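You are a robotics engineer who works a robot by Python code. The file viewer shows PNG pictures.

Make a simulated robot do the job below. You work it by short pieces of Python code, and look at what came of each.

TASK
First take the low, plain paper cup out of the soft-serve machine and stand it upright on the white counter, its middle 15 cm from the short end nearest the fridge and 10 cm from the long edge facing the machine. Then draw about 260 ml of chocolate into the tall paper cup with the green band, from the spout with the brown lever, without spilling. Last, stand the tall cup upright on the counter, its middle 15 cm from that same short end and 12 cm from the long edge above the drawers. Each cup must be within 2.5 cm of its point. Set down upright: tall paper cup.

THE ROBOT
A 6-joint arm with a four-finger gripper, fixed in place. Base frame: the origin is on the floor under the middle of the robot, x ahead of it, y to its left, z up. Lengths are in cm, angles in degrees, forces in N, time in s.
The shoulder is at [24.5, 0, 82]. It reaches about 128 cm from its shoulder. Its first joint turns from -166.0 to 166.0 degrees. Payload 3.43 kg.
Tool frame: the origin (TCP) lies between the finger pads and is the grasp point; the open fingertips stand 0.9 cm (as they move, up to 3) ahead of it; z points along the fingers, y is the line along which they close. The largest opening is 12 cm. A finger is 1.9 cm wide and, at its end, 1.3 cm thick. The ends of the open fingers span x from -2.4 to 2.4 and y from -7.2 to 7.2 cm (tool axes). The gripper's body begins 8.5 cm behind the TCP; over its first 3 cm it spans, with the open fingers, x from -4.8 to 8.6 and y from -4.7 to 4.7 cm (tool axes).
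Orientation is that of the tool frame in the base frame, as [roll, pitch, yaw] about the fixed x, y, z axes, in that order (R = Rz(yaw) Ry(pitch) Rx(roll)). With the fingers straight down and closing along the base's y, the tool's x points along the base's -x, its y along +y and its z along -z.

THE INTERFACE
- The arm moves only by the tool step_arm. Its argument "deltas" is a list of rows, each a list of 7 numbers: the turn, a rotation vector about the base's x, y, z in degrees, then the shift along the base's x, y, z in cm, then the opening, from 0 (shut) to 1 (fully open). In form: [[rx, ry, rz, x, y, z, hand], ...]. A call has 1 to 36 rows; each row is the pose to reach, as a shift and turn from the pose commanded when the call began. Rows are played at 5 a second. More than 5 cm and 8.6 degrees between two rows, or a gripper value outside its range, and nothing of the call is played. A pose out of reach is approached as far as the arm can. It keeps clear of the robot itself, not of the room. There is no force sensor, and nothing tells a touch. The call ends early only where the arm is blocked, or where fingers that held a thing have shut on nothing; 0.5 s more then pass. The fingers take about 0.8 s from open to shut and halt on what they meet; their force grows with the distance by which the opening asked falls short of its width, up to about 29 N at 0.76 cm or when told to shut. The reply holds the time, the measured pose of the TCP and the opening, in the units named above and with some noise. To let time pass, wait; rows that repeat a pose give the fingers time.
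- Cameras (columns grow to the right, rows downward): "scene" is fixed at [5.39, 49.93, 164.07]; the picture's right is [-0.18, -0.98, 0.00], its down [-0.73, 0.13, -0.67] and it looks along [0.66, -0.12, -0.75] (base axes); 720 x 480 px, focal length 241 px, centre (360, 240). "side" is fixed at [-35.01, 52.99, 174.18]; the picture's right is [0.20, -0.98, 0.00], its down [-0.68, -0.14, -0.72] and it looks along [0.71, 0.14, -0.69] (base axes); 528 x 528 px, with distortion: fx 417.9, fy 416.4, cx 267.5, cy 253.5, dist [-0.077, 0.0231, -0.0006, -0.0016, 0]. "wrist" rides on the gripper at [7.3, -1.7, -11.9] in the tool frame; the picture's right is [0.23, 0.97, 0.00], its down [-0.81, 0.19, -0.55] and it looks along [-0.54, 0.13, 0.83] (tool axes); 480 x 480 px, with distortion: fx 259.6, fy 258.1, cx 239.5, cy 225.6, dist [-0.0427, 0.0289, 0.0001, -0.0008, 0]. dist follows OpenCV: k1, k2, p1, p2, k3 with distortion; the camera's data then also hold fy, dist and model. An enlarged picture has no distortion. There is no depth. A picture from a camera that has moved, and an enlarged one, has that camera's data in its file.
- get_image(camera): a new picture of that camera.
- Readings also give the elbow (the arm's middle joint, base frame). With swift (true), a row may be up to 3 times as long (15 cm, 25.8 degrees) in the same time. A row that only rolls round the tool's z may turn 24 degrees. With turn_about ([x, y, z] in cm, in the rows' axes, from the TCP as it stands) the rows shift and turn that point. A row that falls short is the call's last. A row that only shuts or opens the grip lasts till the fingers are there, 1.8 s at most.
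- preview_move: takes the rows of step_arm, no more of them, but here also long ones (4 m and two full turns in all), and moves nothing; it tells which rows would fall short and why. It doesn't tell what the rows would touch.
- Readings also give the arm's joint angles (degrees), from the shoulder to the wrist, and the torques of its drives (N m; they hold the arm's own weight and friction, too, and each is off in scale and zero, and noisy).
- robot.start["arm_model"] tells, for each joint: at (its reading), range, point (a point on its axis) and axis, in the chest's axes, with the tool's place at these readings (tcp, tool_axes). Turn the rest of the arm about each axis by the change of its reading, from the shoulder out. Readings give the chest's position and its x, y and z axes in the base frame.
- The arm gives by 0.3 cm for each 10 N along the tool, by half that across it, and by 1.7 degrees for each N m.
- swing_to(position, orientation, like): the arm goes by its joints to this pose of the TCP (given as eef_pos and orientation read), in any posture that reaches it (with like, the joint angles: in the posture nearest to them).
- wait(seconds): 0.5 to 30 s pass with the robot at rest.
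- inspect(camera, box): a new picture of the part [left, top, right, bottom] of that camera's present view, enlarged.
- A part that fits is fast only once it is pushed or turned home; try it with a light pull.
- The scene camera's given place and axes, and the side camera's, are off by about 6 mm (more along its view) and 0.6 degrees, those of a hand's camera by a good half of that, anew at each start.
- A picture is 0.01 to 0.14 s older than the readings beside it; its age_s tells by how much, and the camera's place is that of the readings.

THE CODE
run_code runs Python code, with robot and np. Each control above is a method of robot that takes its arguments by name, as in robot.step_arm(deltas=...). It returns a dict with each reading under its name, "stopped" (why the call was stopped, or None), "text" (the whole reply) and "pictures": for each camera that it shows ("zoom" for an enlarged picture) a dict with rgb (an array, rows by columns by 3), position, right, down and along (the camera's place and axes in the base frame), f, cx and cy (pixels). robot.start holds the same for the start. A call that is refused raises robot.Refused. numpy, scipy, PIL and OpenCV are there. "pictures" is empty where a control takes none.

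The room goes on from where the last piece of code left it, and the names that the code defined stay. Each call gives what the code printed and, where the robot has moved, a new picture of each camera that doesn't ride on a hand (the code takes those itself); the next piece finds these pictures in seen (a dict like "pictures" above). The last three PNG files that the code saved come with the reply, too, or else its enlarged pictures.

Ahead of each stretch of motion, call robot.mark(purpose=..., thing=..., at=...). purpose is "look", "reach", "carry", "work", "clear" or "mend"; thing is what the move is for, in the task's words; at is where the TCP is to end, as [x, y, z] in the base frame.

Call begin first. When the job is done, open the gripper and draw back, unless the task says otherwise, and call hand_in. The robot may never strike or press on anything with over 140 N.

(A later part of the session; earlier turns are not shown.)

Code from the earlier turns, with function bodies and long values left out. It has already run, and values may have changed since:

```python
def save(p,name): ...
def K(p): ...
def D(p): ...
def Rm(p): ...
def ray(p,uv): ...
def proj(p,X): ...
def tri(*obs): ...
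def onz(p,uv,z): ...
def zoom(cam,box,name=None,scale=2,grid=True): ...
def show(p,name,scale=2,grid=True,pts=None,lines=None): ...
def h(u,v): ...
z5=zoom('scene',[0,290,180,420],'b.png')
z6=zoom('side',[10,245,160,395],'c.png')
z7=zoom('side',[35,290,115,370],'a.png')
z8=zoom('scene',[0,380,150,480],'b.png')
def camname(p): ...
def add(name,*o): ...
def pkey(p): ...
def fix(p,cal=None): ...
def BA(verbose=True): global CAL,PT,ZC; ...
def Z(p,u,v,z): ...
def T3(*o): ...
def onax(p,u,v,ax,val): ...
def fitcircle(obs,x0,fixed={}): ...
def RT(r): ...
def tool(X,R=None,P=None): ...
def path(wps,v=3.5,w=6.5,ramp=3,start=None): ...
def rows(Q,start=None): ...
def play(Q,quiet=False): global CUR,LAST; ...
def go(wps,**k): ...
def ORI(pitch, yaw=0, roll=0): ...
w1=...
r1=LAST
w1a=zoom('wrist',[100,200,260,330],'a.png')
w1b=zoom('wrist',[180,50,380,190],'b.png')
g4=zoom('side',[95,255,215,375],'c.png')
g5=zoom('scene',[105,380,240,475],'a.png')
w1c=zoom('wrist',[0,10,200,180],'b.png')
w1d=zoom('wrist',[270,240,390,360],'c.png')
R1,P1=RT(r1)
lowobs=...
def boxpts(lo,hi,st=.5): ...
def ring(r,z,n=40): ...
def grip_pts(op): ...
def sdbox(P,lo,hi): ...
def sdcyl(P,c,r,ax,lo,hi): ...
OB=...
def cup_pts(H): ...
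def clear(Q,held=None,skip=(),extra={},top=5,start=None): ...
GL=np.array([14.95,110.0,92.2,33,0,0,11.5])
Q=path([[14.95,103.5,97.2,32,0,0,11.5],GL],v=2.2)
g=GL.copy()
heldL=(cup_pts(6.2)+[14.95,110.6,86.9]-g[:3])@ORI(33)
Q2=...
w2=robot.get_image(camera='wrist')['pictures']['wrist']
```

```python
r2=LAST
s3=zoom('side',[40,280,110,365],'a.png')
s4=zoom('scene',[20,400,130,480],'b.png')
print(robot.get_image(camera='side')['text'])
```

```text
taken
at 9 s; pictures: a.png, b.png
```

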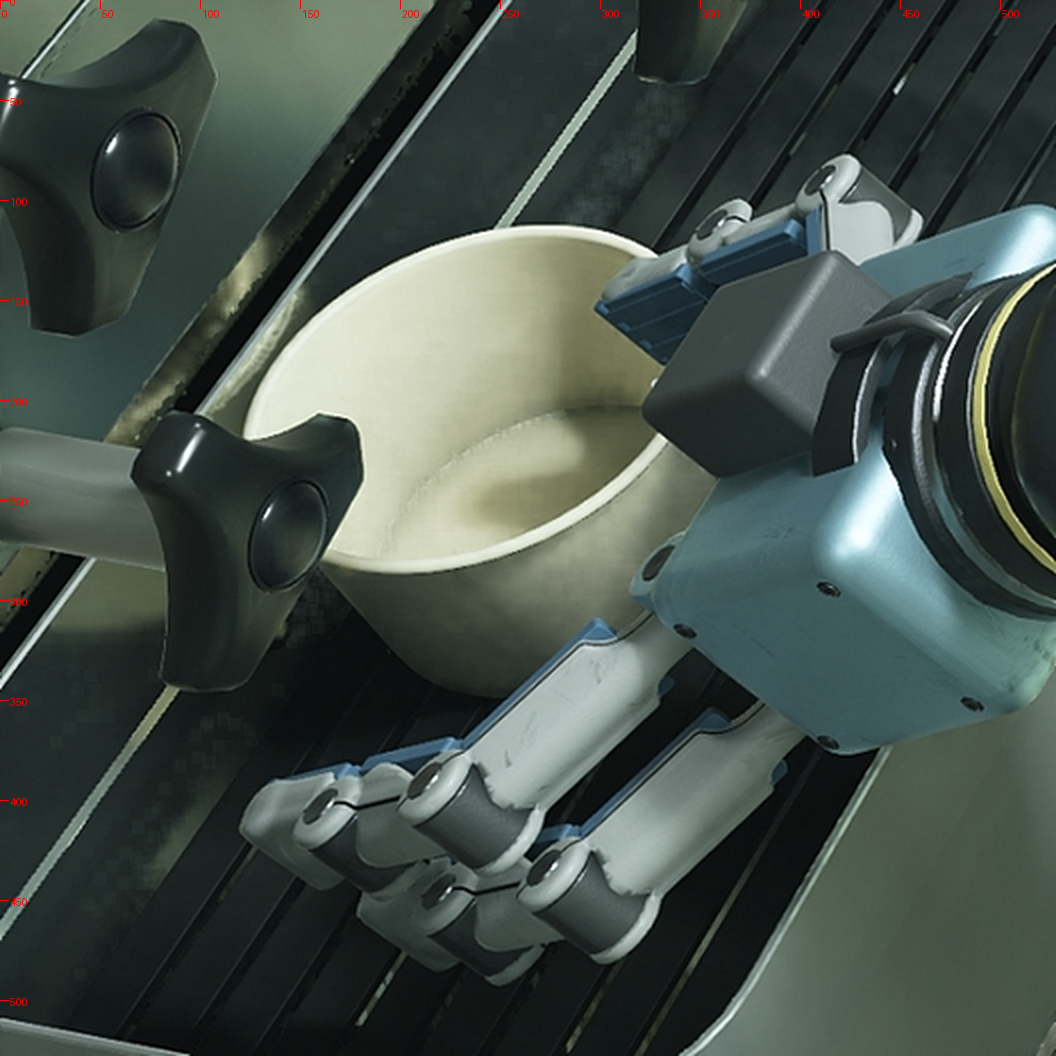

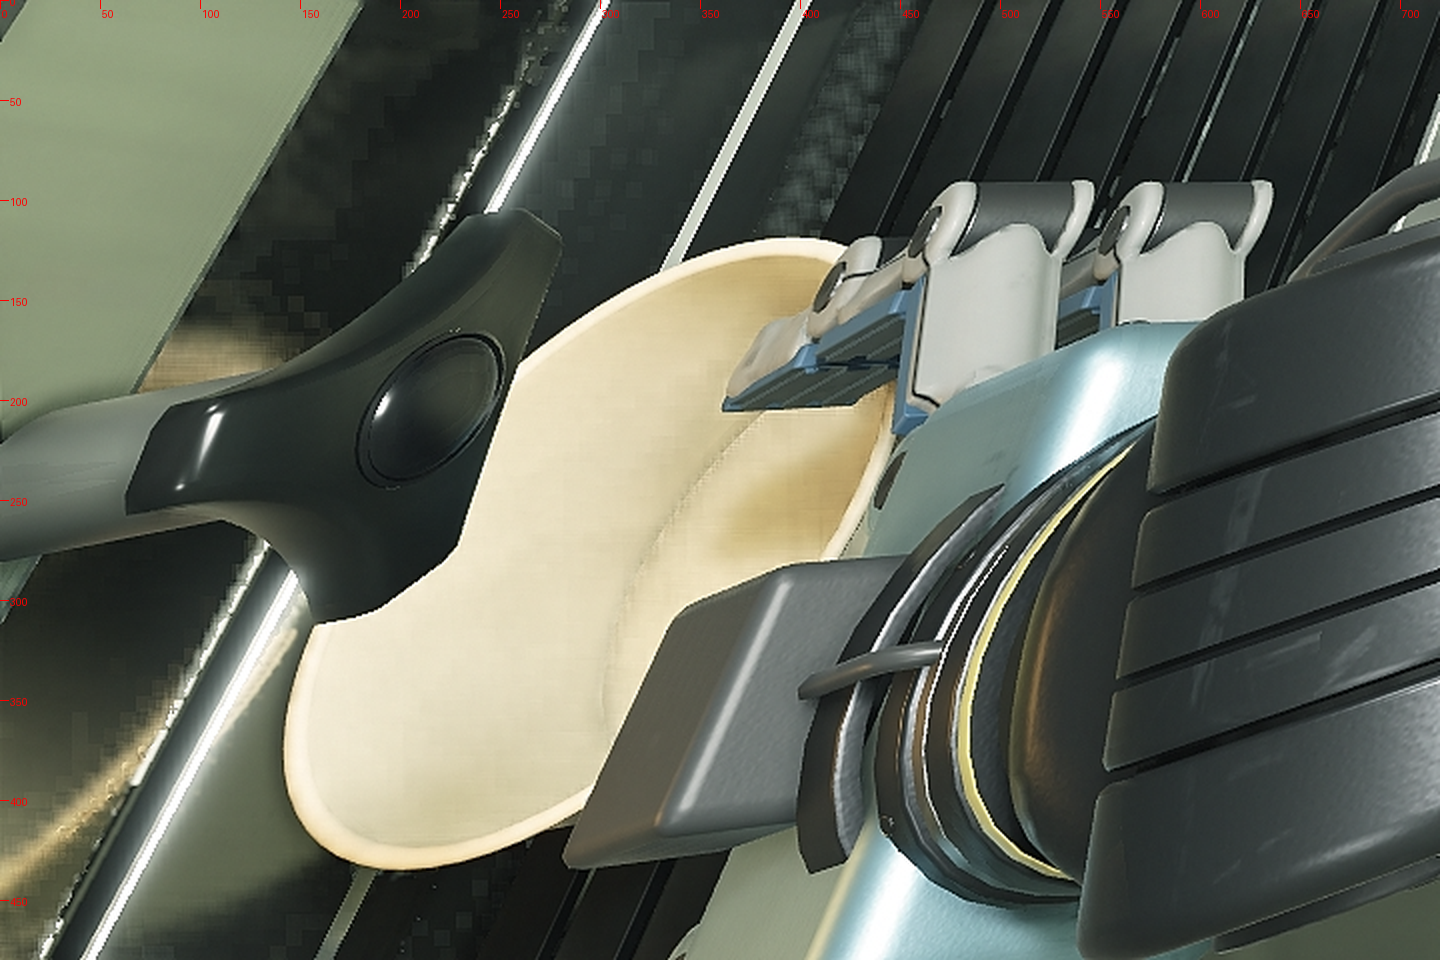

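```python
R2,P2=RT(r2)
ob=[(s3,[(252,420),(280,355),(340,296),(420,254),(500,234),(560,231),(620,243),(650,450),(590,505),(510,547),(410,567),(345,560)]),
    (s4,[(530,365),(620,298),(710,258),(790,245),(830,255),(887,440),(840,540),(560,812),(480,850),(400,861),(325,838),(292,760),(315,640)])]
print(fitcircle(ob,[17,113,93,4.4]))
print('floor',fitcircle([(s3,[(388,530),(420,482),(480,438),(550,413),(620,407)]),(s4,[(603,690),(630,575),(690,480),(750,420)])],[17,113,88,3.6]))
for n,a,b in [('tip +x upper',(596,306),(724,409)),('dist',(712,224),(830,286)),('mid',(820,177),(926,231)),('base+x',None,None)][:3]:
    X,e=T3((s3,*a),(s4,*b)); print(n,X,tool(X,R2,P2),e)
def ontool(p,u,v,R,P,ax,val):
    o,d=ray(fix(p),h(u,v)); o=R.T@(o-P); d=R.T@d; return (o+d*(val-o[ax])/d[ax]).round(2)
print([ontool(s3,u,v,R2,P2,0,-2.4) for u,v in [(275,782),(322,803),(426,779),(657,563)]])
a=np.linspace(0,2*np.pi,60)
def circ(c,r): return np.c_[c[0]+r*np.cos(a),c[1]+r*np.sin(a),np.full(60,c[2])]
show(fix(s3),'a.png',lines=[circ([14.88,110.56,92.92],4.39)]+[np.array([[-2.4,s*5.8,1.2],[2.4,s*5.8,1.2],[2.4,s*5.8,-5],[-2.4,s*5.8,-5],[-2.4,s*5.8,1.2]])@R2.T+P2 for s in (1,-1)])
print(Q.round(2))
```

```text
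(array([ 19.03, 114.22,  92.28,   4.38]), np.float64(0.036))
floor (array([ 19.2 , 114.47,  87.31,   3.36]), np.float64(0.035))
tip +x upper [ 20.36 111.58  94.1 ] [-2.27 -5.6   0.66] [0.02, 0.02]
dist [ 21.67 109.21  95.76] [-2.37 -6.94 -2.22] [0.01, 0.01]
mid [ 21.82 106.31  97.68] [-2.42 -7.12 -5.7 ] [0.02, 0.02]
[array([-2.4 ,  6.16,  0.25]), array([-2.4 ,  7.1 , -2.22]), array([-2.4 ,  7.23, -5.64]), array([-2.4 ,  3.19, -9.08])]
[[ 15.    94.33 101.87  30.08  -0.     0.    11.97]
 [ 14.99  95.3  101.48  30.3   -0.     0.    11.9 ]
 [ 14.98  96.9  100.78  30.67  -0.     0.    11.78]
 [ 14.97  98.79  99.87  31.08  -0.     0.    11.66]
 [ 14.96 100.64  98.89  31.46  -0.     0.    11.56]
 [ 14.95 102.46  97.84  31.81  -0.     0.    11.51]
 [ 14.95 104.23  96.73  32.13   0.     0.    11.5 ]
 [ 14.95 105.95  95.53  32.41   0.     0.    11.5 ]
 [ 14.95 107.61  94.25  32.67   0.     0.    11.5 ]
 [ 14.95 108.95  93.13  32.86   0.     0.    11.5 ]
 [ 14.95 109.74  92.43  32.97   0.     0.    11.5 ]
 [ 14.95 110.    92.2   33.     0.     0.    11.5 ]]
at 9 s; pictures: a.png
```

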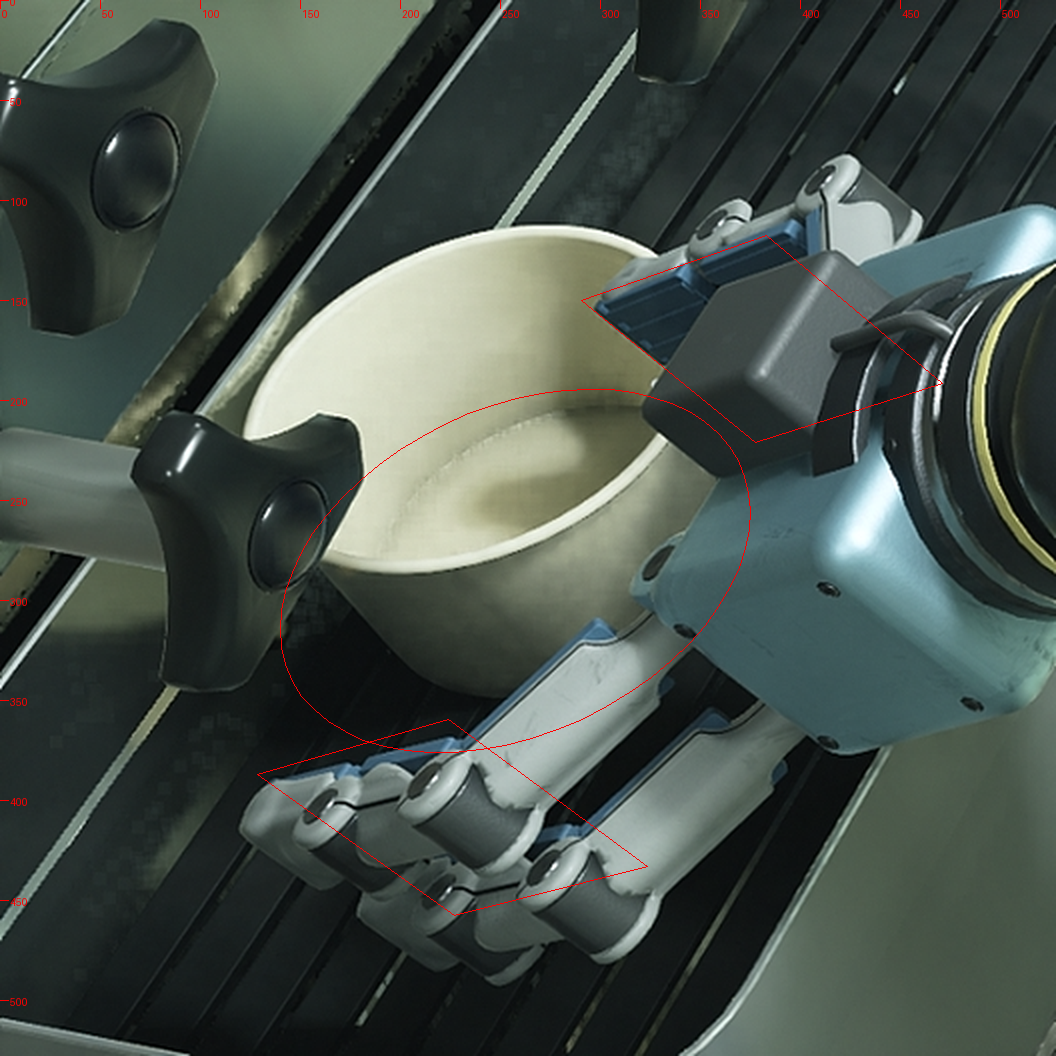

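```python
robot.mark(purpose='mend',thing='low, plain paper cup',at=[14.95,105.6,95.2])
go([[14.95,105.6,95.2,33,0,0,12]],v=1.5,ramp=2); r3=LAST
s3=zoom('side',[40,280,110,365],'a.png')
s4=zoom('scene',[20,400,130,480],'b.png')
w3=robot.get_image(camera='wrist')['pictures']['wrist']; show(w3,'c.png')
```

```text
t 10.3 n 6 stopped None pos [ 14.69 105.53  95.32] err [-0.26 -0.07  0.12] rot err [0.1 0.2 0.2] open 11.94
  joints [-97.5, 41.4, 0.0, 104.0, -11.6, 33.6, 13.2] torques [-1.11, -42.88, 1.82, -22.38, -0.36, -1.52, -0.29]
at 10 s; pictures: scene, side, a.png, b.png, c.png
```

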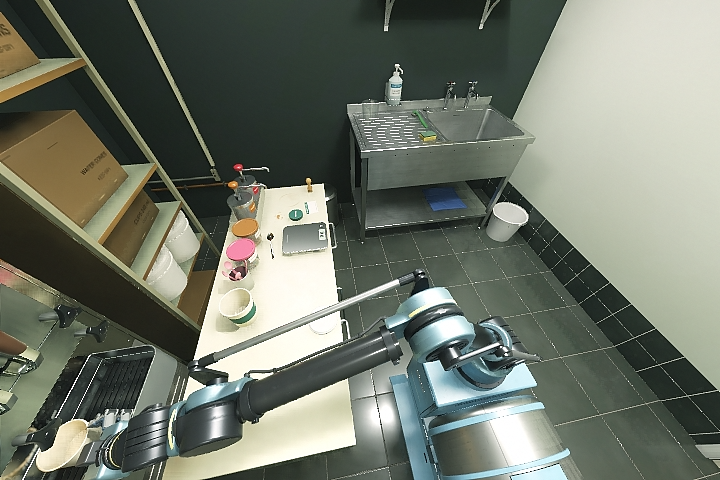

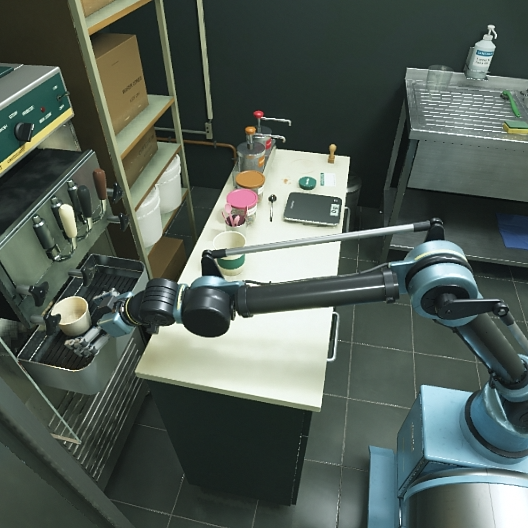

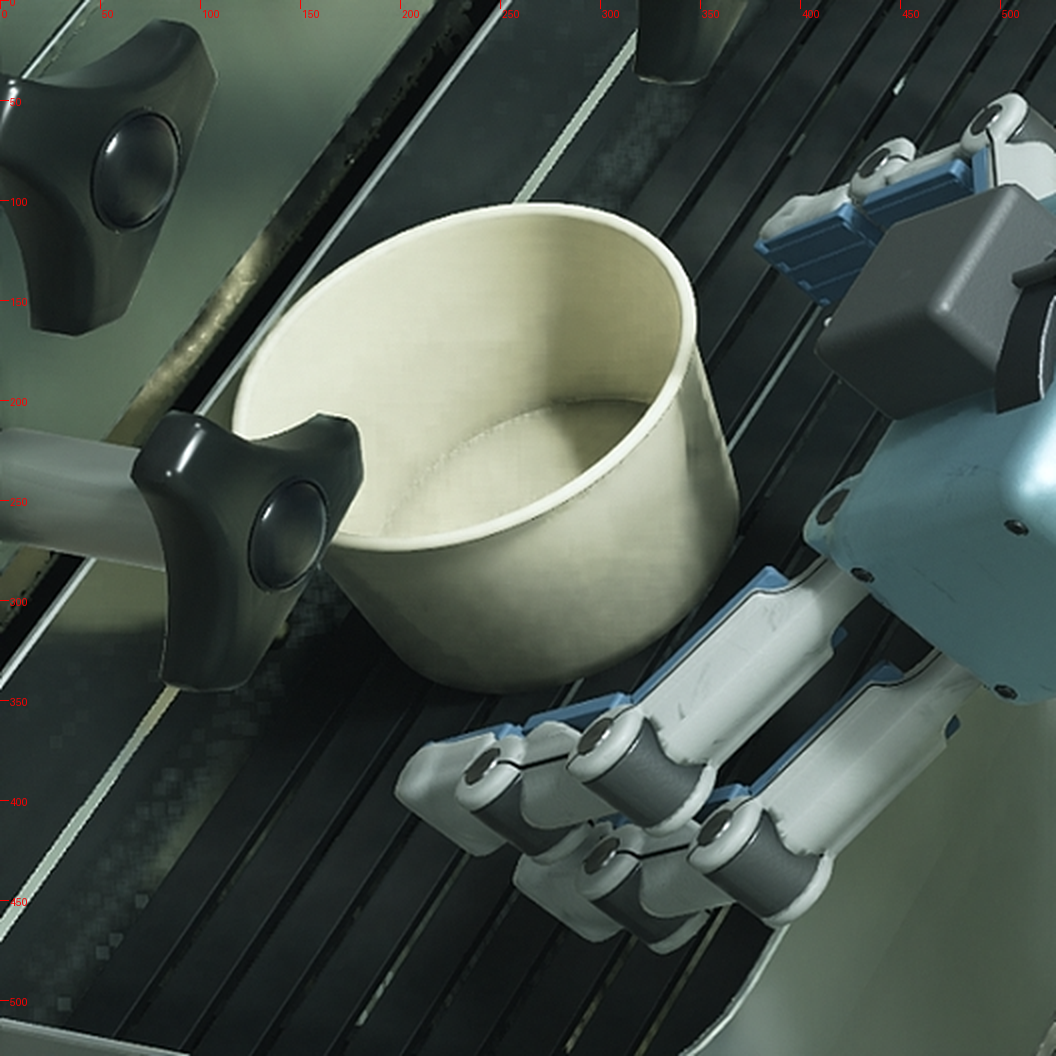

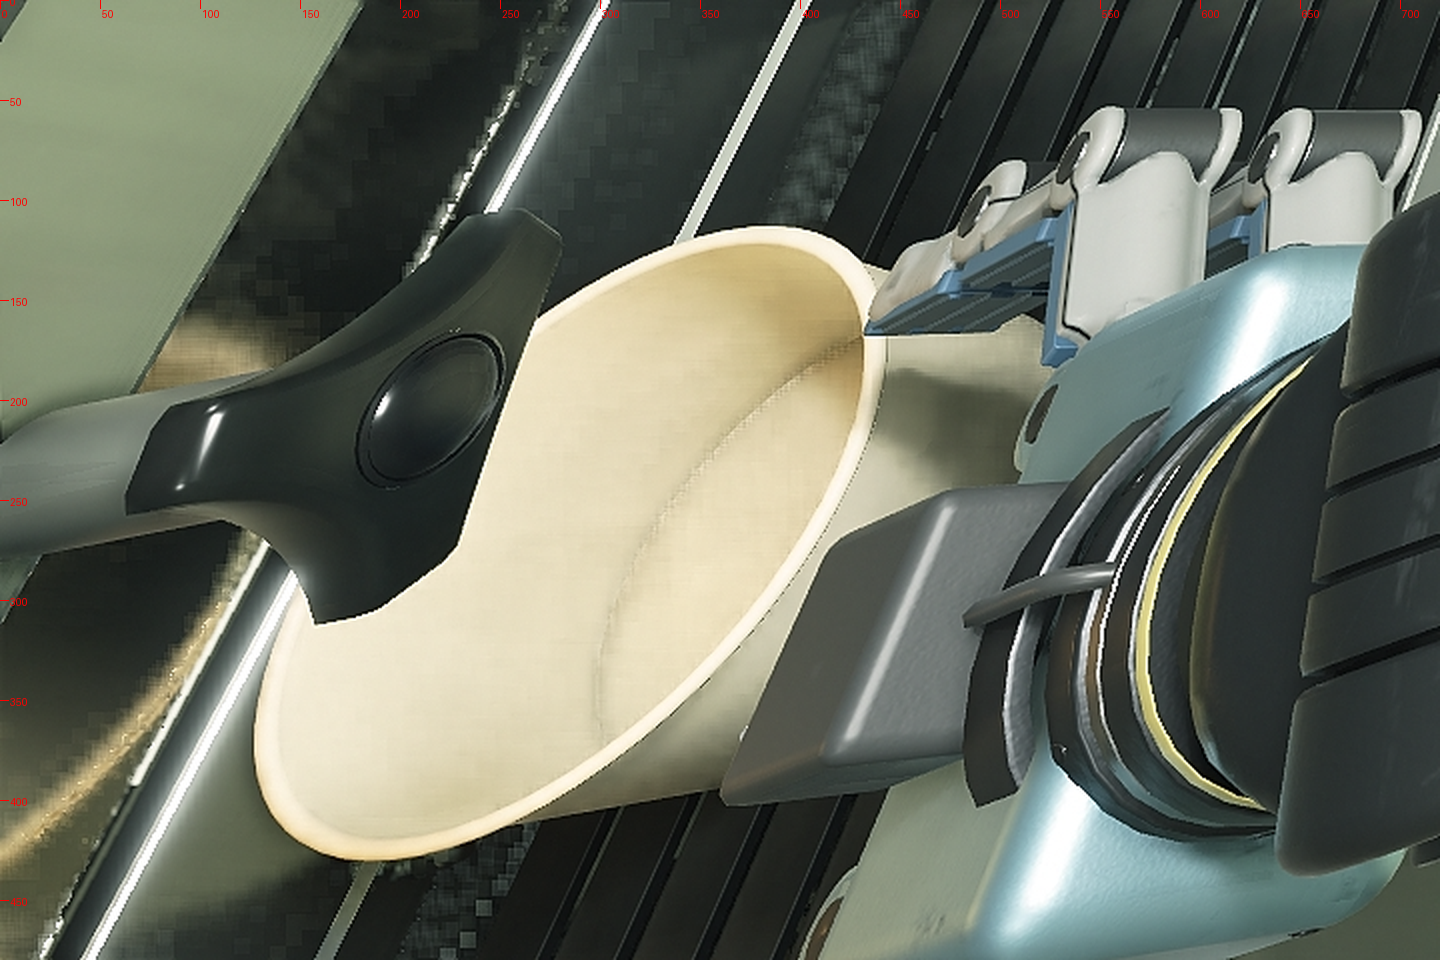

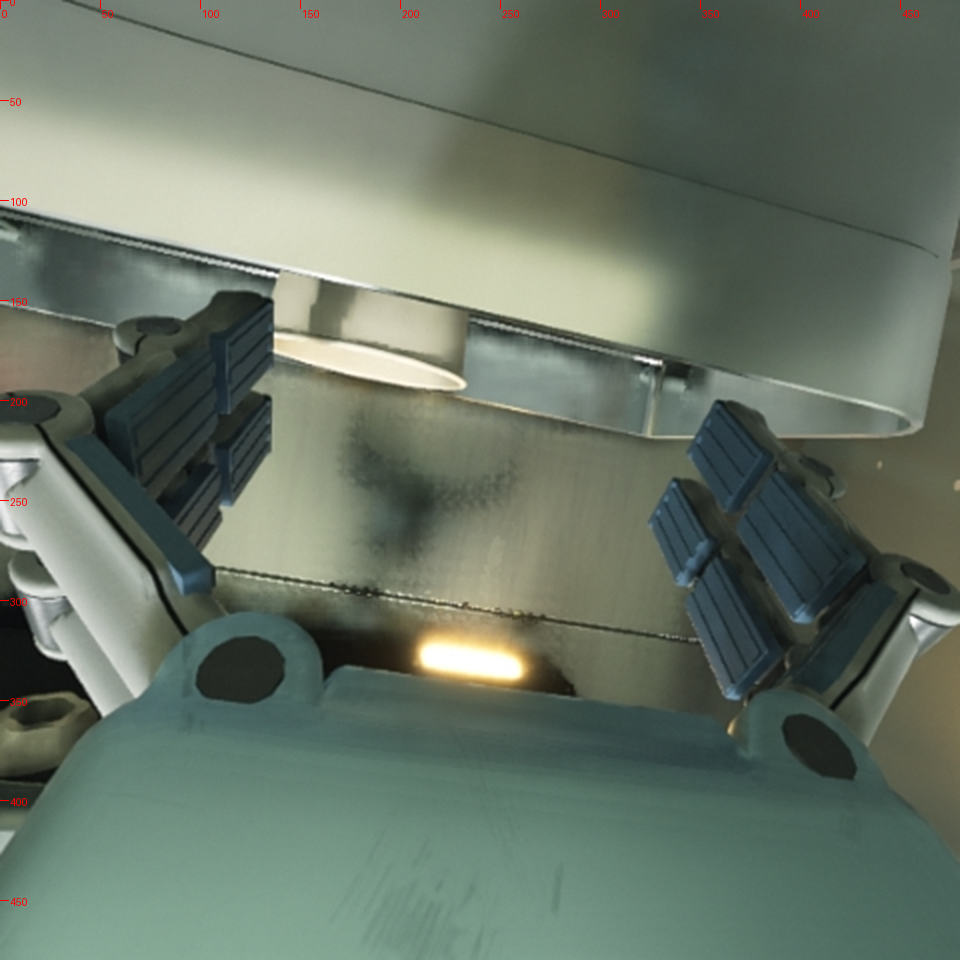

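```python
ob=[(s3,[(240,410),(268,345),(330,281),(410,236),(490,213),(560,209),(620,224),(670,265),(688,325),(668,400),(590,478),(510,521),(410,543),(345,540)]),
    (s4,[(550,322),(620,276),(700,243),(770,234),(830,252),(874,370),(840,485),(780,590),(680,698),(560,795),(470,836),(380,852),(300,828),(263,750),(285,625)])]
print(fitcircle(ob,[17,113,93,4.4]))
print(fitcircle(ob+[(w3,[(300,338),(360,346),(420,362),(463,384),(430,390),(360,379),(300,362)])],[17,113,93,4.4]))
w3a=zoom('wrist',[0,320,80,400],'a.png')
_gp=grip_pts
CR=np.array([[0.23,0.97,0],[-0.81,0.19,-0.55],[-0.54,0.13,0.83]])
CAMP=np.r_[boxpts([-1.45,-1.45,-2.7],[1.45,1.45,.3])@CR+[7.3,-1.7,-11.9],boxpts([2.7,-2.2,-14.6],[7,0,-12.8]),boxpts([3,-2,-15.9],[8.3,0,-15])]
def grip_pts(op):
    G=_gp(op); G['cam']=CAMP; return G
def cupob(x,y,z0,H): return lambda P:sdcyl(P,[x,y],4.52,2,z0,z0+H)
GL=np.array([19.3,113.5,92.3,33,0,0,12])
Qa=path([[18.0,106,95.0,33,0,0,12],[19.3,108.3,94.2,33,0,0,12]],v=1.6,ramp=2); Qb=path([GL],start=Qa[-1],v=1.6,ramp=2)
clear(np.r_[Qa,Qb],extra={'cup':cupob(19.1,114.2,86.9,6.2)})
g=GL.copy(); heldL=(cup_pts(6.2)+[19.3,114.2,86.9]-g[:3])@ORI(33); g[6]=8.7
Q2=path([[19.5,112.5,93.6,33,0,0,8.7],[22.5,108.3,96,33,0,0,8.7],[23.8,106,99,33,0,0,8.7],[24,102,100.6,33,0,0,8.7],[23.5,94,100.6,33,0,0,8.7]],v=1.5,start=g); clear(Q2,heldL,top=7)
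```

```text
(array([ 19.13, 114.23,  92.85,   4.37]), np.float64(0.037))
(array([ 19.15, 114.19,  92.82,   4.5 ]), np.float64(0.345))
   ('cam', 'trayF') 1.15 [ 19.3 113.5  92.3  33.    0.    0.   12. ]
   ('fingers', 'cup') 1.28 [ 19.3 112.8  92.5  33.    0.    0.   12. ]
   ('fingers', 'trayF') 1.3 [ 15.3 105.6  95.2  33.    0.    0.   12. ]
   ('box', 'kM') 1.79 [ 19.3 110.5  93.4  33.    0.    0.   12. ]
   ('wrist', 'kM') 2.15 [ 19.3 113.5  92.3  33.    0.    0.   12. ]
   ('held', 'back') -0.18 [ 19.3 113.4  92.5  33.    0.    0.    8.7]
   ('box', 'kM') 0.61 [ 20.4 110.9  94.6  33.    0.    0.    8.7]
   ('held', 'trayF') 1.15 [ 23.9 105.4  99.4  33.    0.    0.    8.7]
   ('cam', 'trayF') 1.29 [ 19.3 113.4  92.5  33.    0.    0.    8.7]
   ('wrist', 'kM') 1.61 [ 19.7 112.1  93.9  33.    0.    0.    8.7]
   ('fingers', 'back') 1.73 [ 19.3 113.4  92.5  33.    0.    0.    8.7]
   ('fingers', 'kM') 1.79 [ 23.9 105.   99.7  33.    0.    0.    8.7]
at 10 s; pictures: a.png
```

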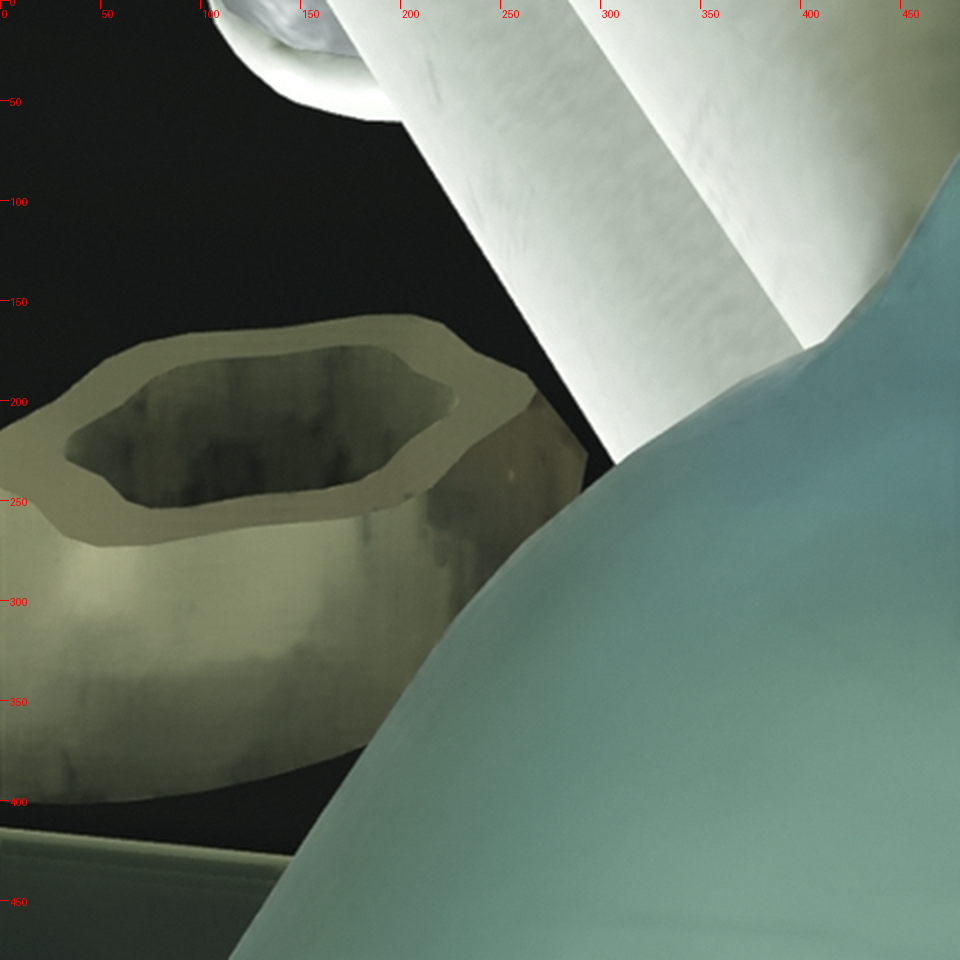

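```python
print('spout',Z(w3a,262,427,107.4),onax(w3a,262,427,0,27.2))
robot.mark(purpose='reach',thing='low, plain paper cup',at=list(GL[:3]))
play(Qa)
s5=robot.inspect(camera='side',box=[40,275,120,365])['pictures']['zoom']; show(fix(s5),'a.png',lines=[circ([19.13,114.23,92.85],4.38)])
w4=robot.get_image(camera='wrist')['pictures']['wrist']; show(fix(w4),'b.png',lines=[circ([19.13,114.23,92.85],4.38)])
```

```text
spout [ 27.49 111.2  107.4 ] [ 27.2  110.67 107.08]
t 11.9 n 6 stopped None pos [ 19.05 108.25  94.09] err [-0.25 -0.05 -0.11] rot err [0.1 0.2 0.2] open 11.94
  joints [-94.4, 44.6, 0.0, 102.8, -7.0, 33.2, 7.6] torques [-1.29, -45.47, 1.8, -22.42, -0.22, -1.73, -0.3]
at 12 s; pictures: scene, side, a.png, b.png
```

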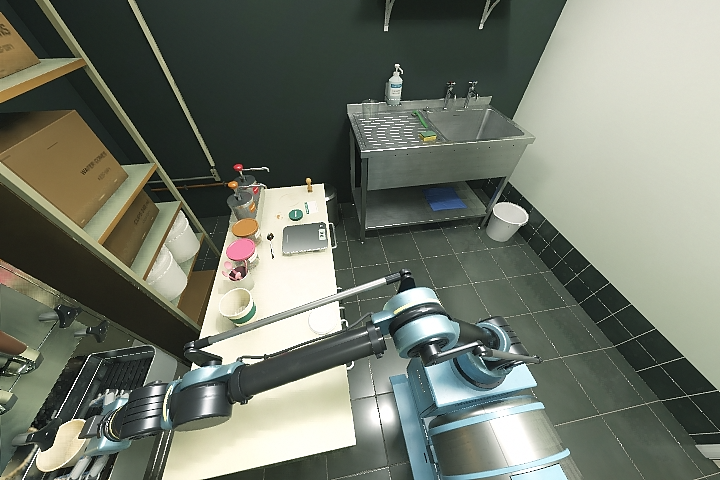

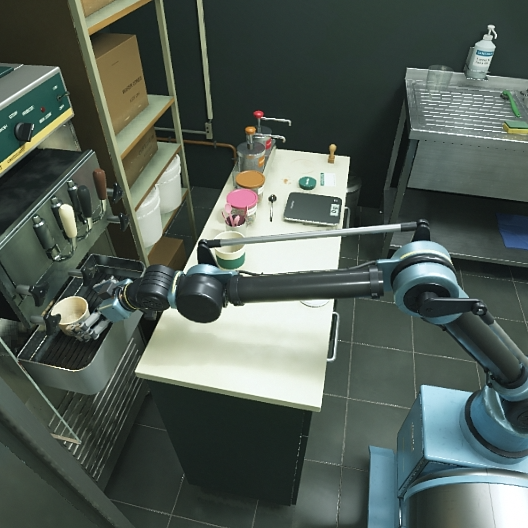

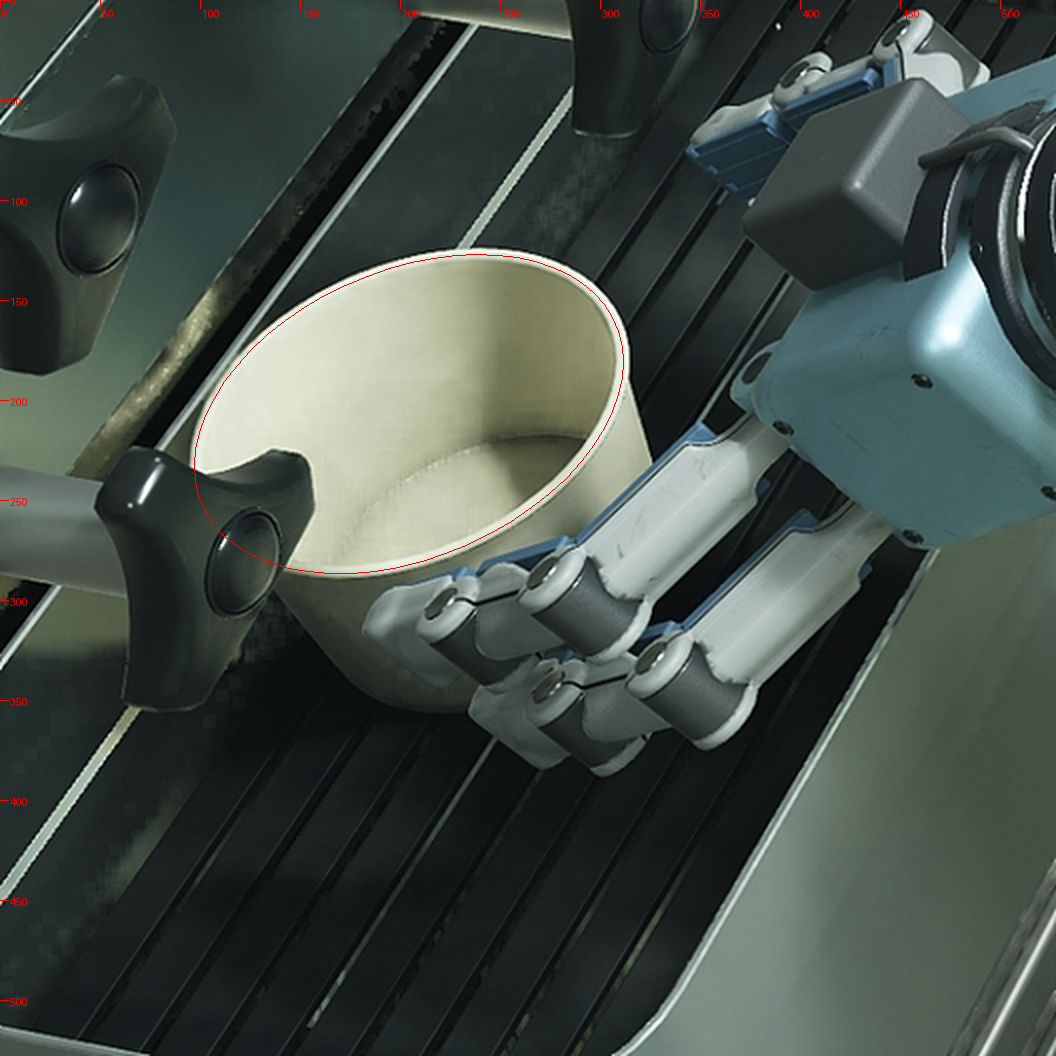

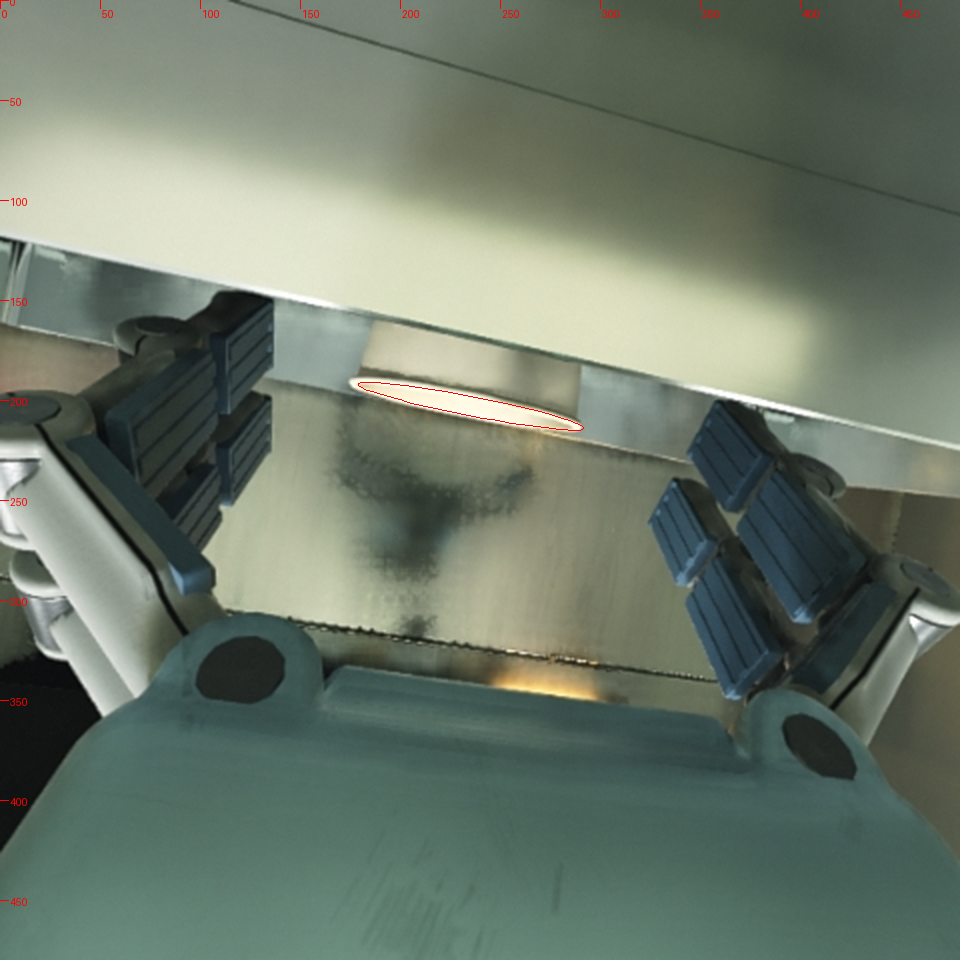

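```python
GL=np.array([19.55,113.55,92.35,33,0,0,12])
robot.mark(purpose='reach',thing='low, plain paper cup',at=list(GL[:3]))
Q=path([GL],v=1.6,ramp=2)
Q=np.r_[Q,[[*GL[:6],o] for o in (10,8.65)]]
play(Q); r4=LAST
s5=zoom('side',[40,275,120,365],'a.png')
s6=zoom('scene',[20,390,140,480],'b.png')
```

```text
t 14.4 n 8 stopped None pos [ 19.29 113.42  92.3 ] err [-0.26 -0.13 -0.05] rot err [0.  0.4 0.4] open 8.65
  joints [-93.9, 52.6, 0.0, 98.3, -6.2, 33.2, 6.9] torques [-0.82, -48.3, 1.81, -22.93, -0.07, -1.62, -0.37]
at 14 s; pictures: scene, side, a.png, b.png
```

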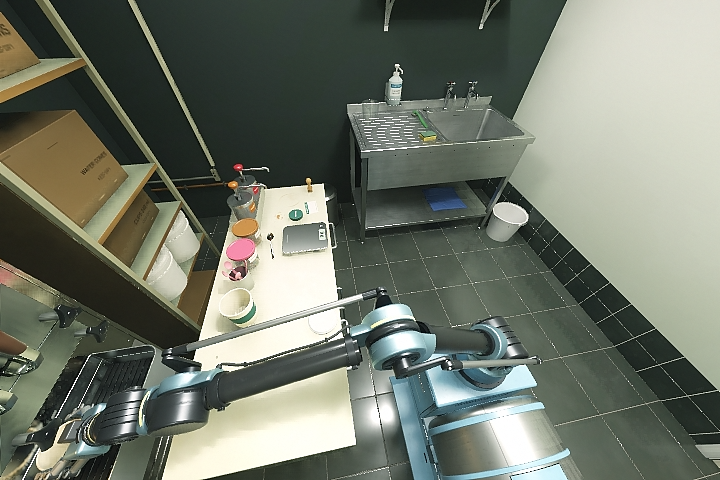

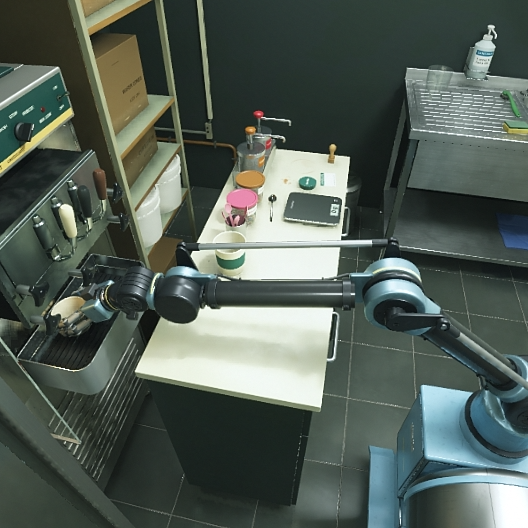

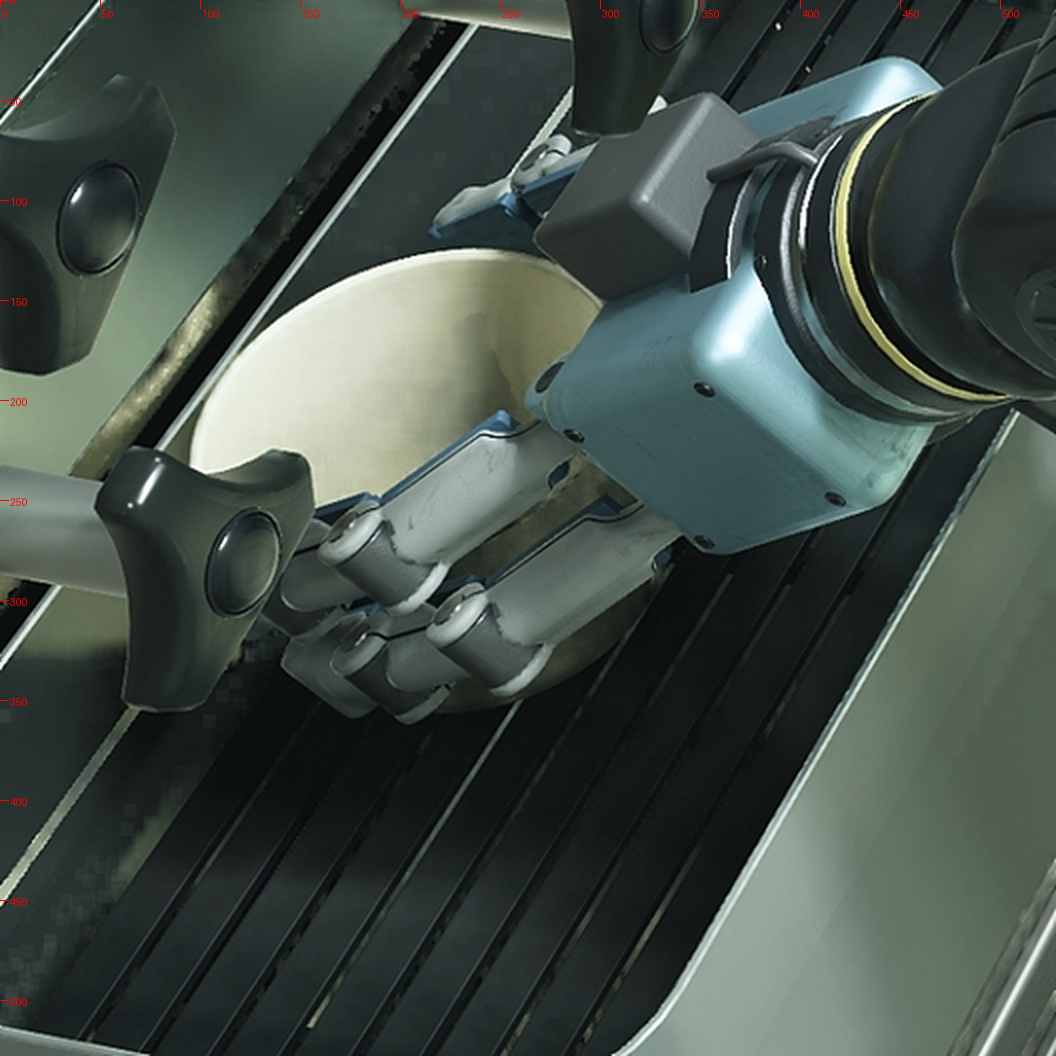

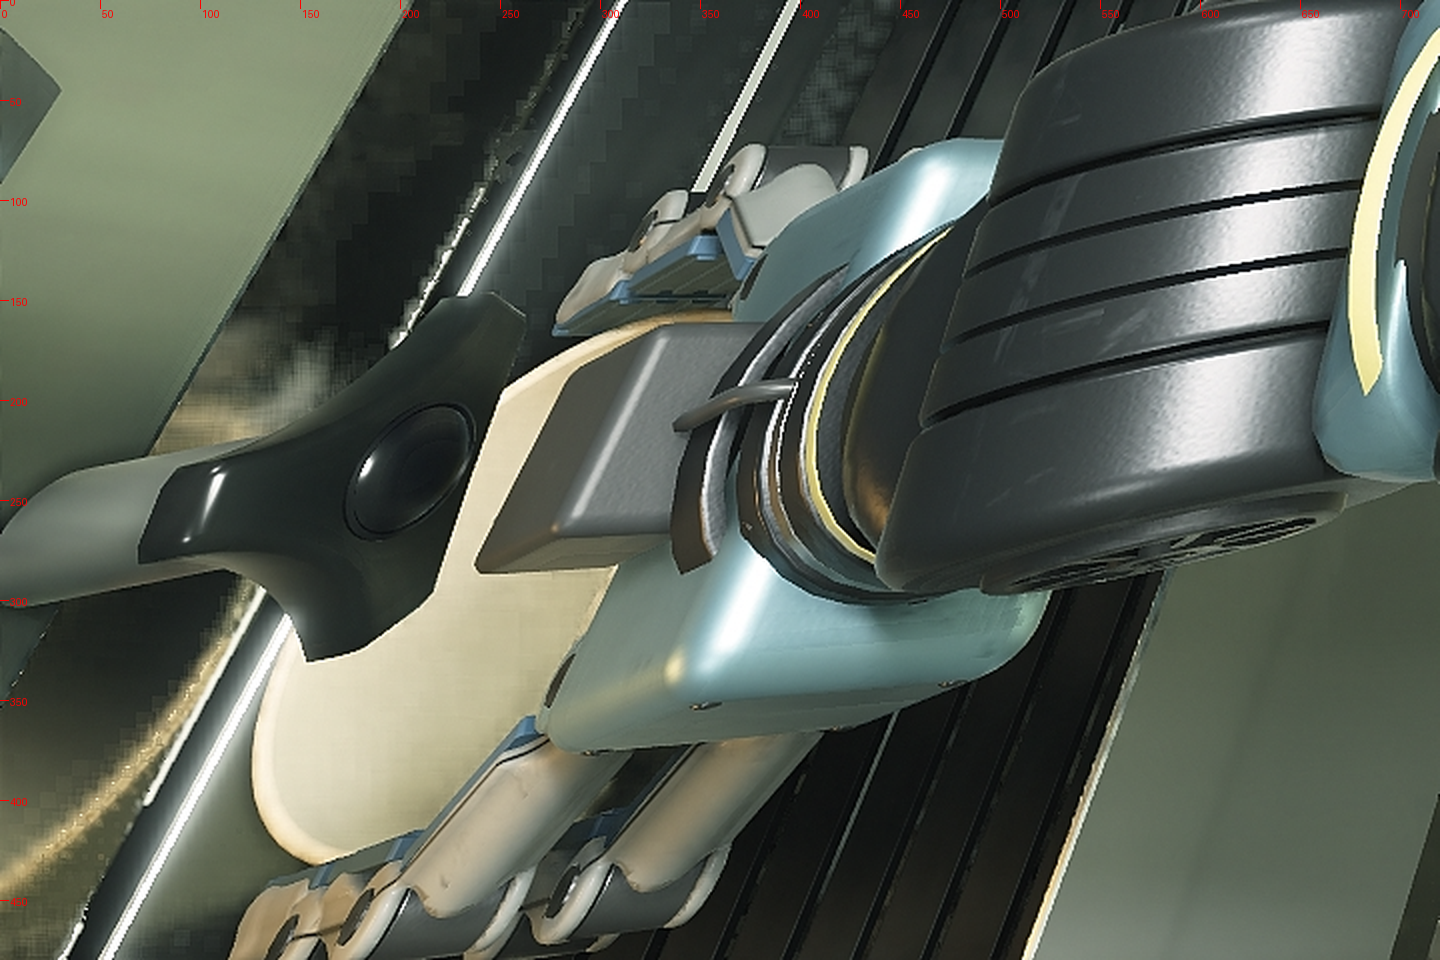

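```python
o=8.28
r=play([[*GL[:6],o]])
if r['opening']>o+.02:
    Q2=path([[19.8,112.3,93.2,33,0,0,o],[22.6,108.5,95.2,33,0,0,o],[24.4,106.4,98.6,33,0,0,o],[24.7,102,100.8,33,0,0,o],[23.8,91,100.6,33,0,0,o],[23.15,83,98.8,33,0,0,o],[23.1,81.6,97.3,33,0,0,o]],v=2.0); clear(Q2,heldL,top=4)
    robot.mark(purpose='carry',thing='low, plain paper cup',at=[23.1,81.6,95.4])
    play(Q2); r5=LAST
    w5=robot.get_image(camera='wrist')['pictures']['wrist']; show(w5,'a.png')
    s5=zoom('side',[140,260,250,370],'b.png')
    s6=zoom('scene',[160,345,295,435],'c.png')
```

```text
t 15.7 n 1 stopped None pos [ 19.46 113.59  92.48] err [-0.09  0.04  0.13] rot err [0.1 0.3 0.3] open 8.37
  joints [-93.9, 52.6, 0.0, 98.3, -6.1, 33.2, 6.7] torques [-1.28, -48.71, 1.86, -22.83, -0.1, -1.65, -0.33]
   ('held', 'back') -0.1 [ 19.6 113.3  92.5  33.    0.    0.    8.3]
   ('held', 'trayF') 1.2 [ 24.6 105.1  99.6  33.    0.    0.    8.3]
   ('box', 'kM') 1.29 [ 20.8 110.7  94.   33.    0.    0.    8.3]
   ('cam', 'trayF') 1.37 [ 19.6 113.3  92.5  33.    0.    0.    8.3]
t 20.5 n 22 stopped None pos [22.97 81.43 97.35] err [-0.13 -0.17  0.05] rot err [0.1 0.3 0.3] open 8.3
  joints [-92.7, 13.4, 0.0, 116.3, -4.2, 33.0, 4.4] torques [-0.74, -25.96, 1.63, -21.38, 0.01, -1.68, -0.33]
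at 20 s; pictures: scene, side, a.png, b.png, c.png
```

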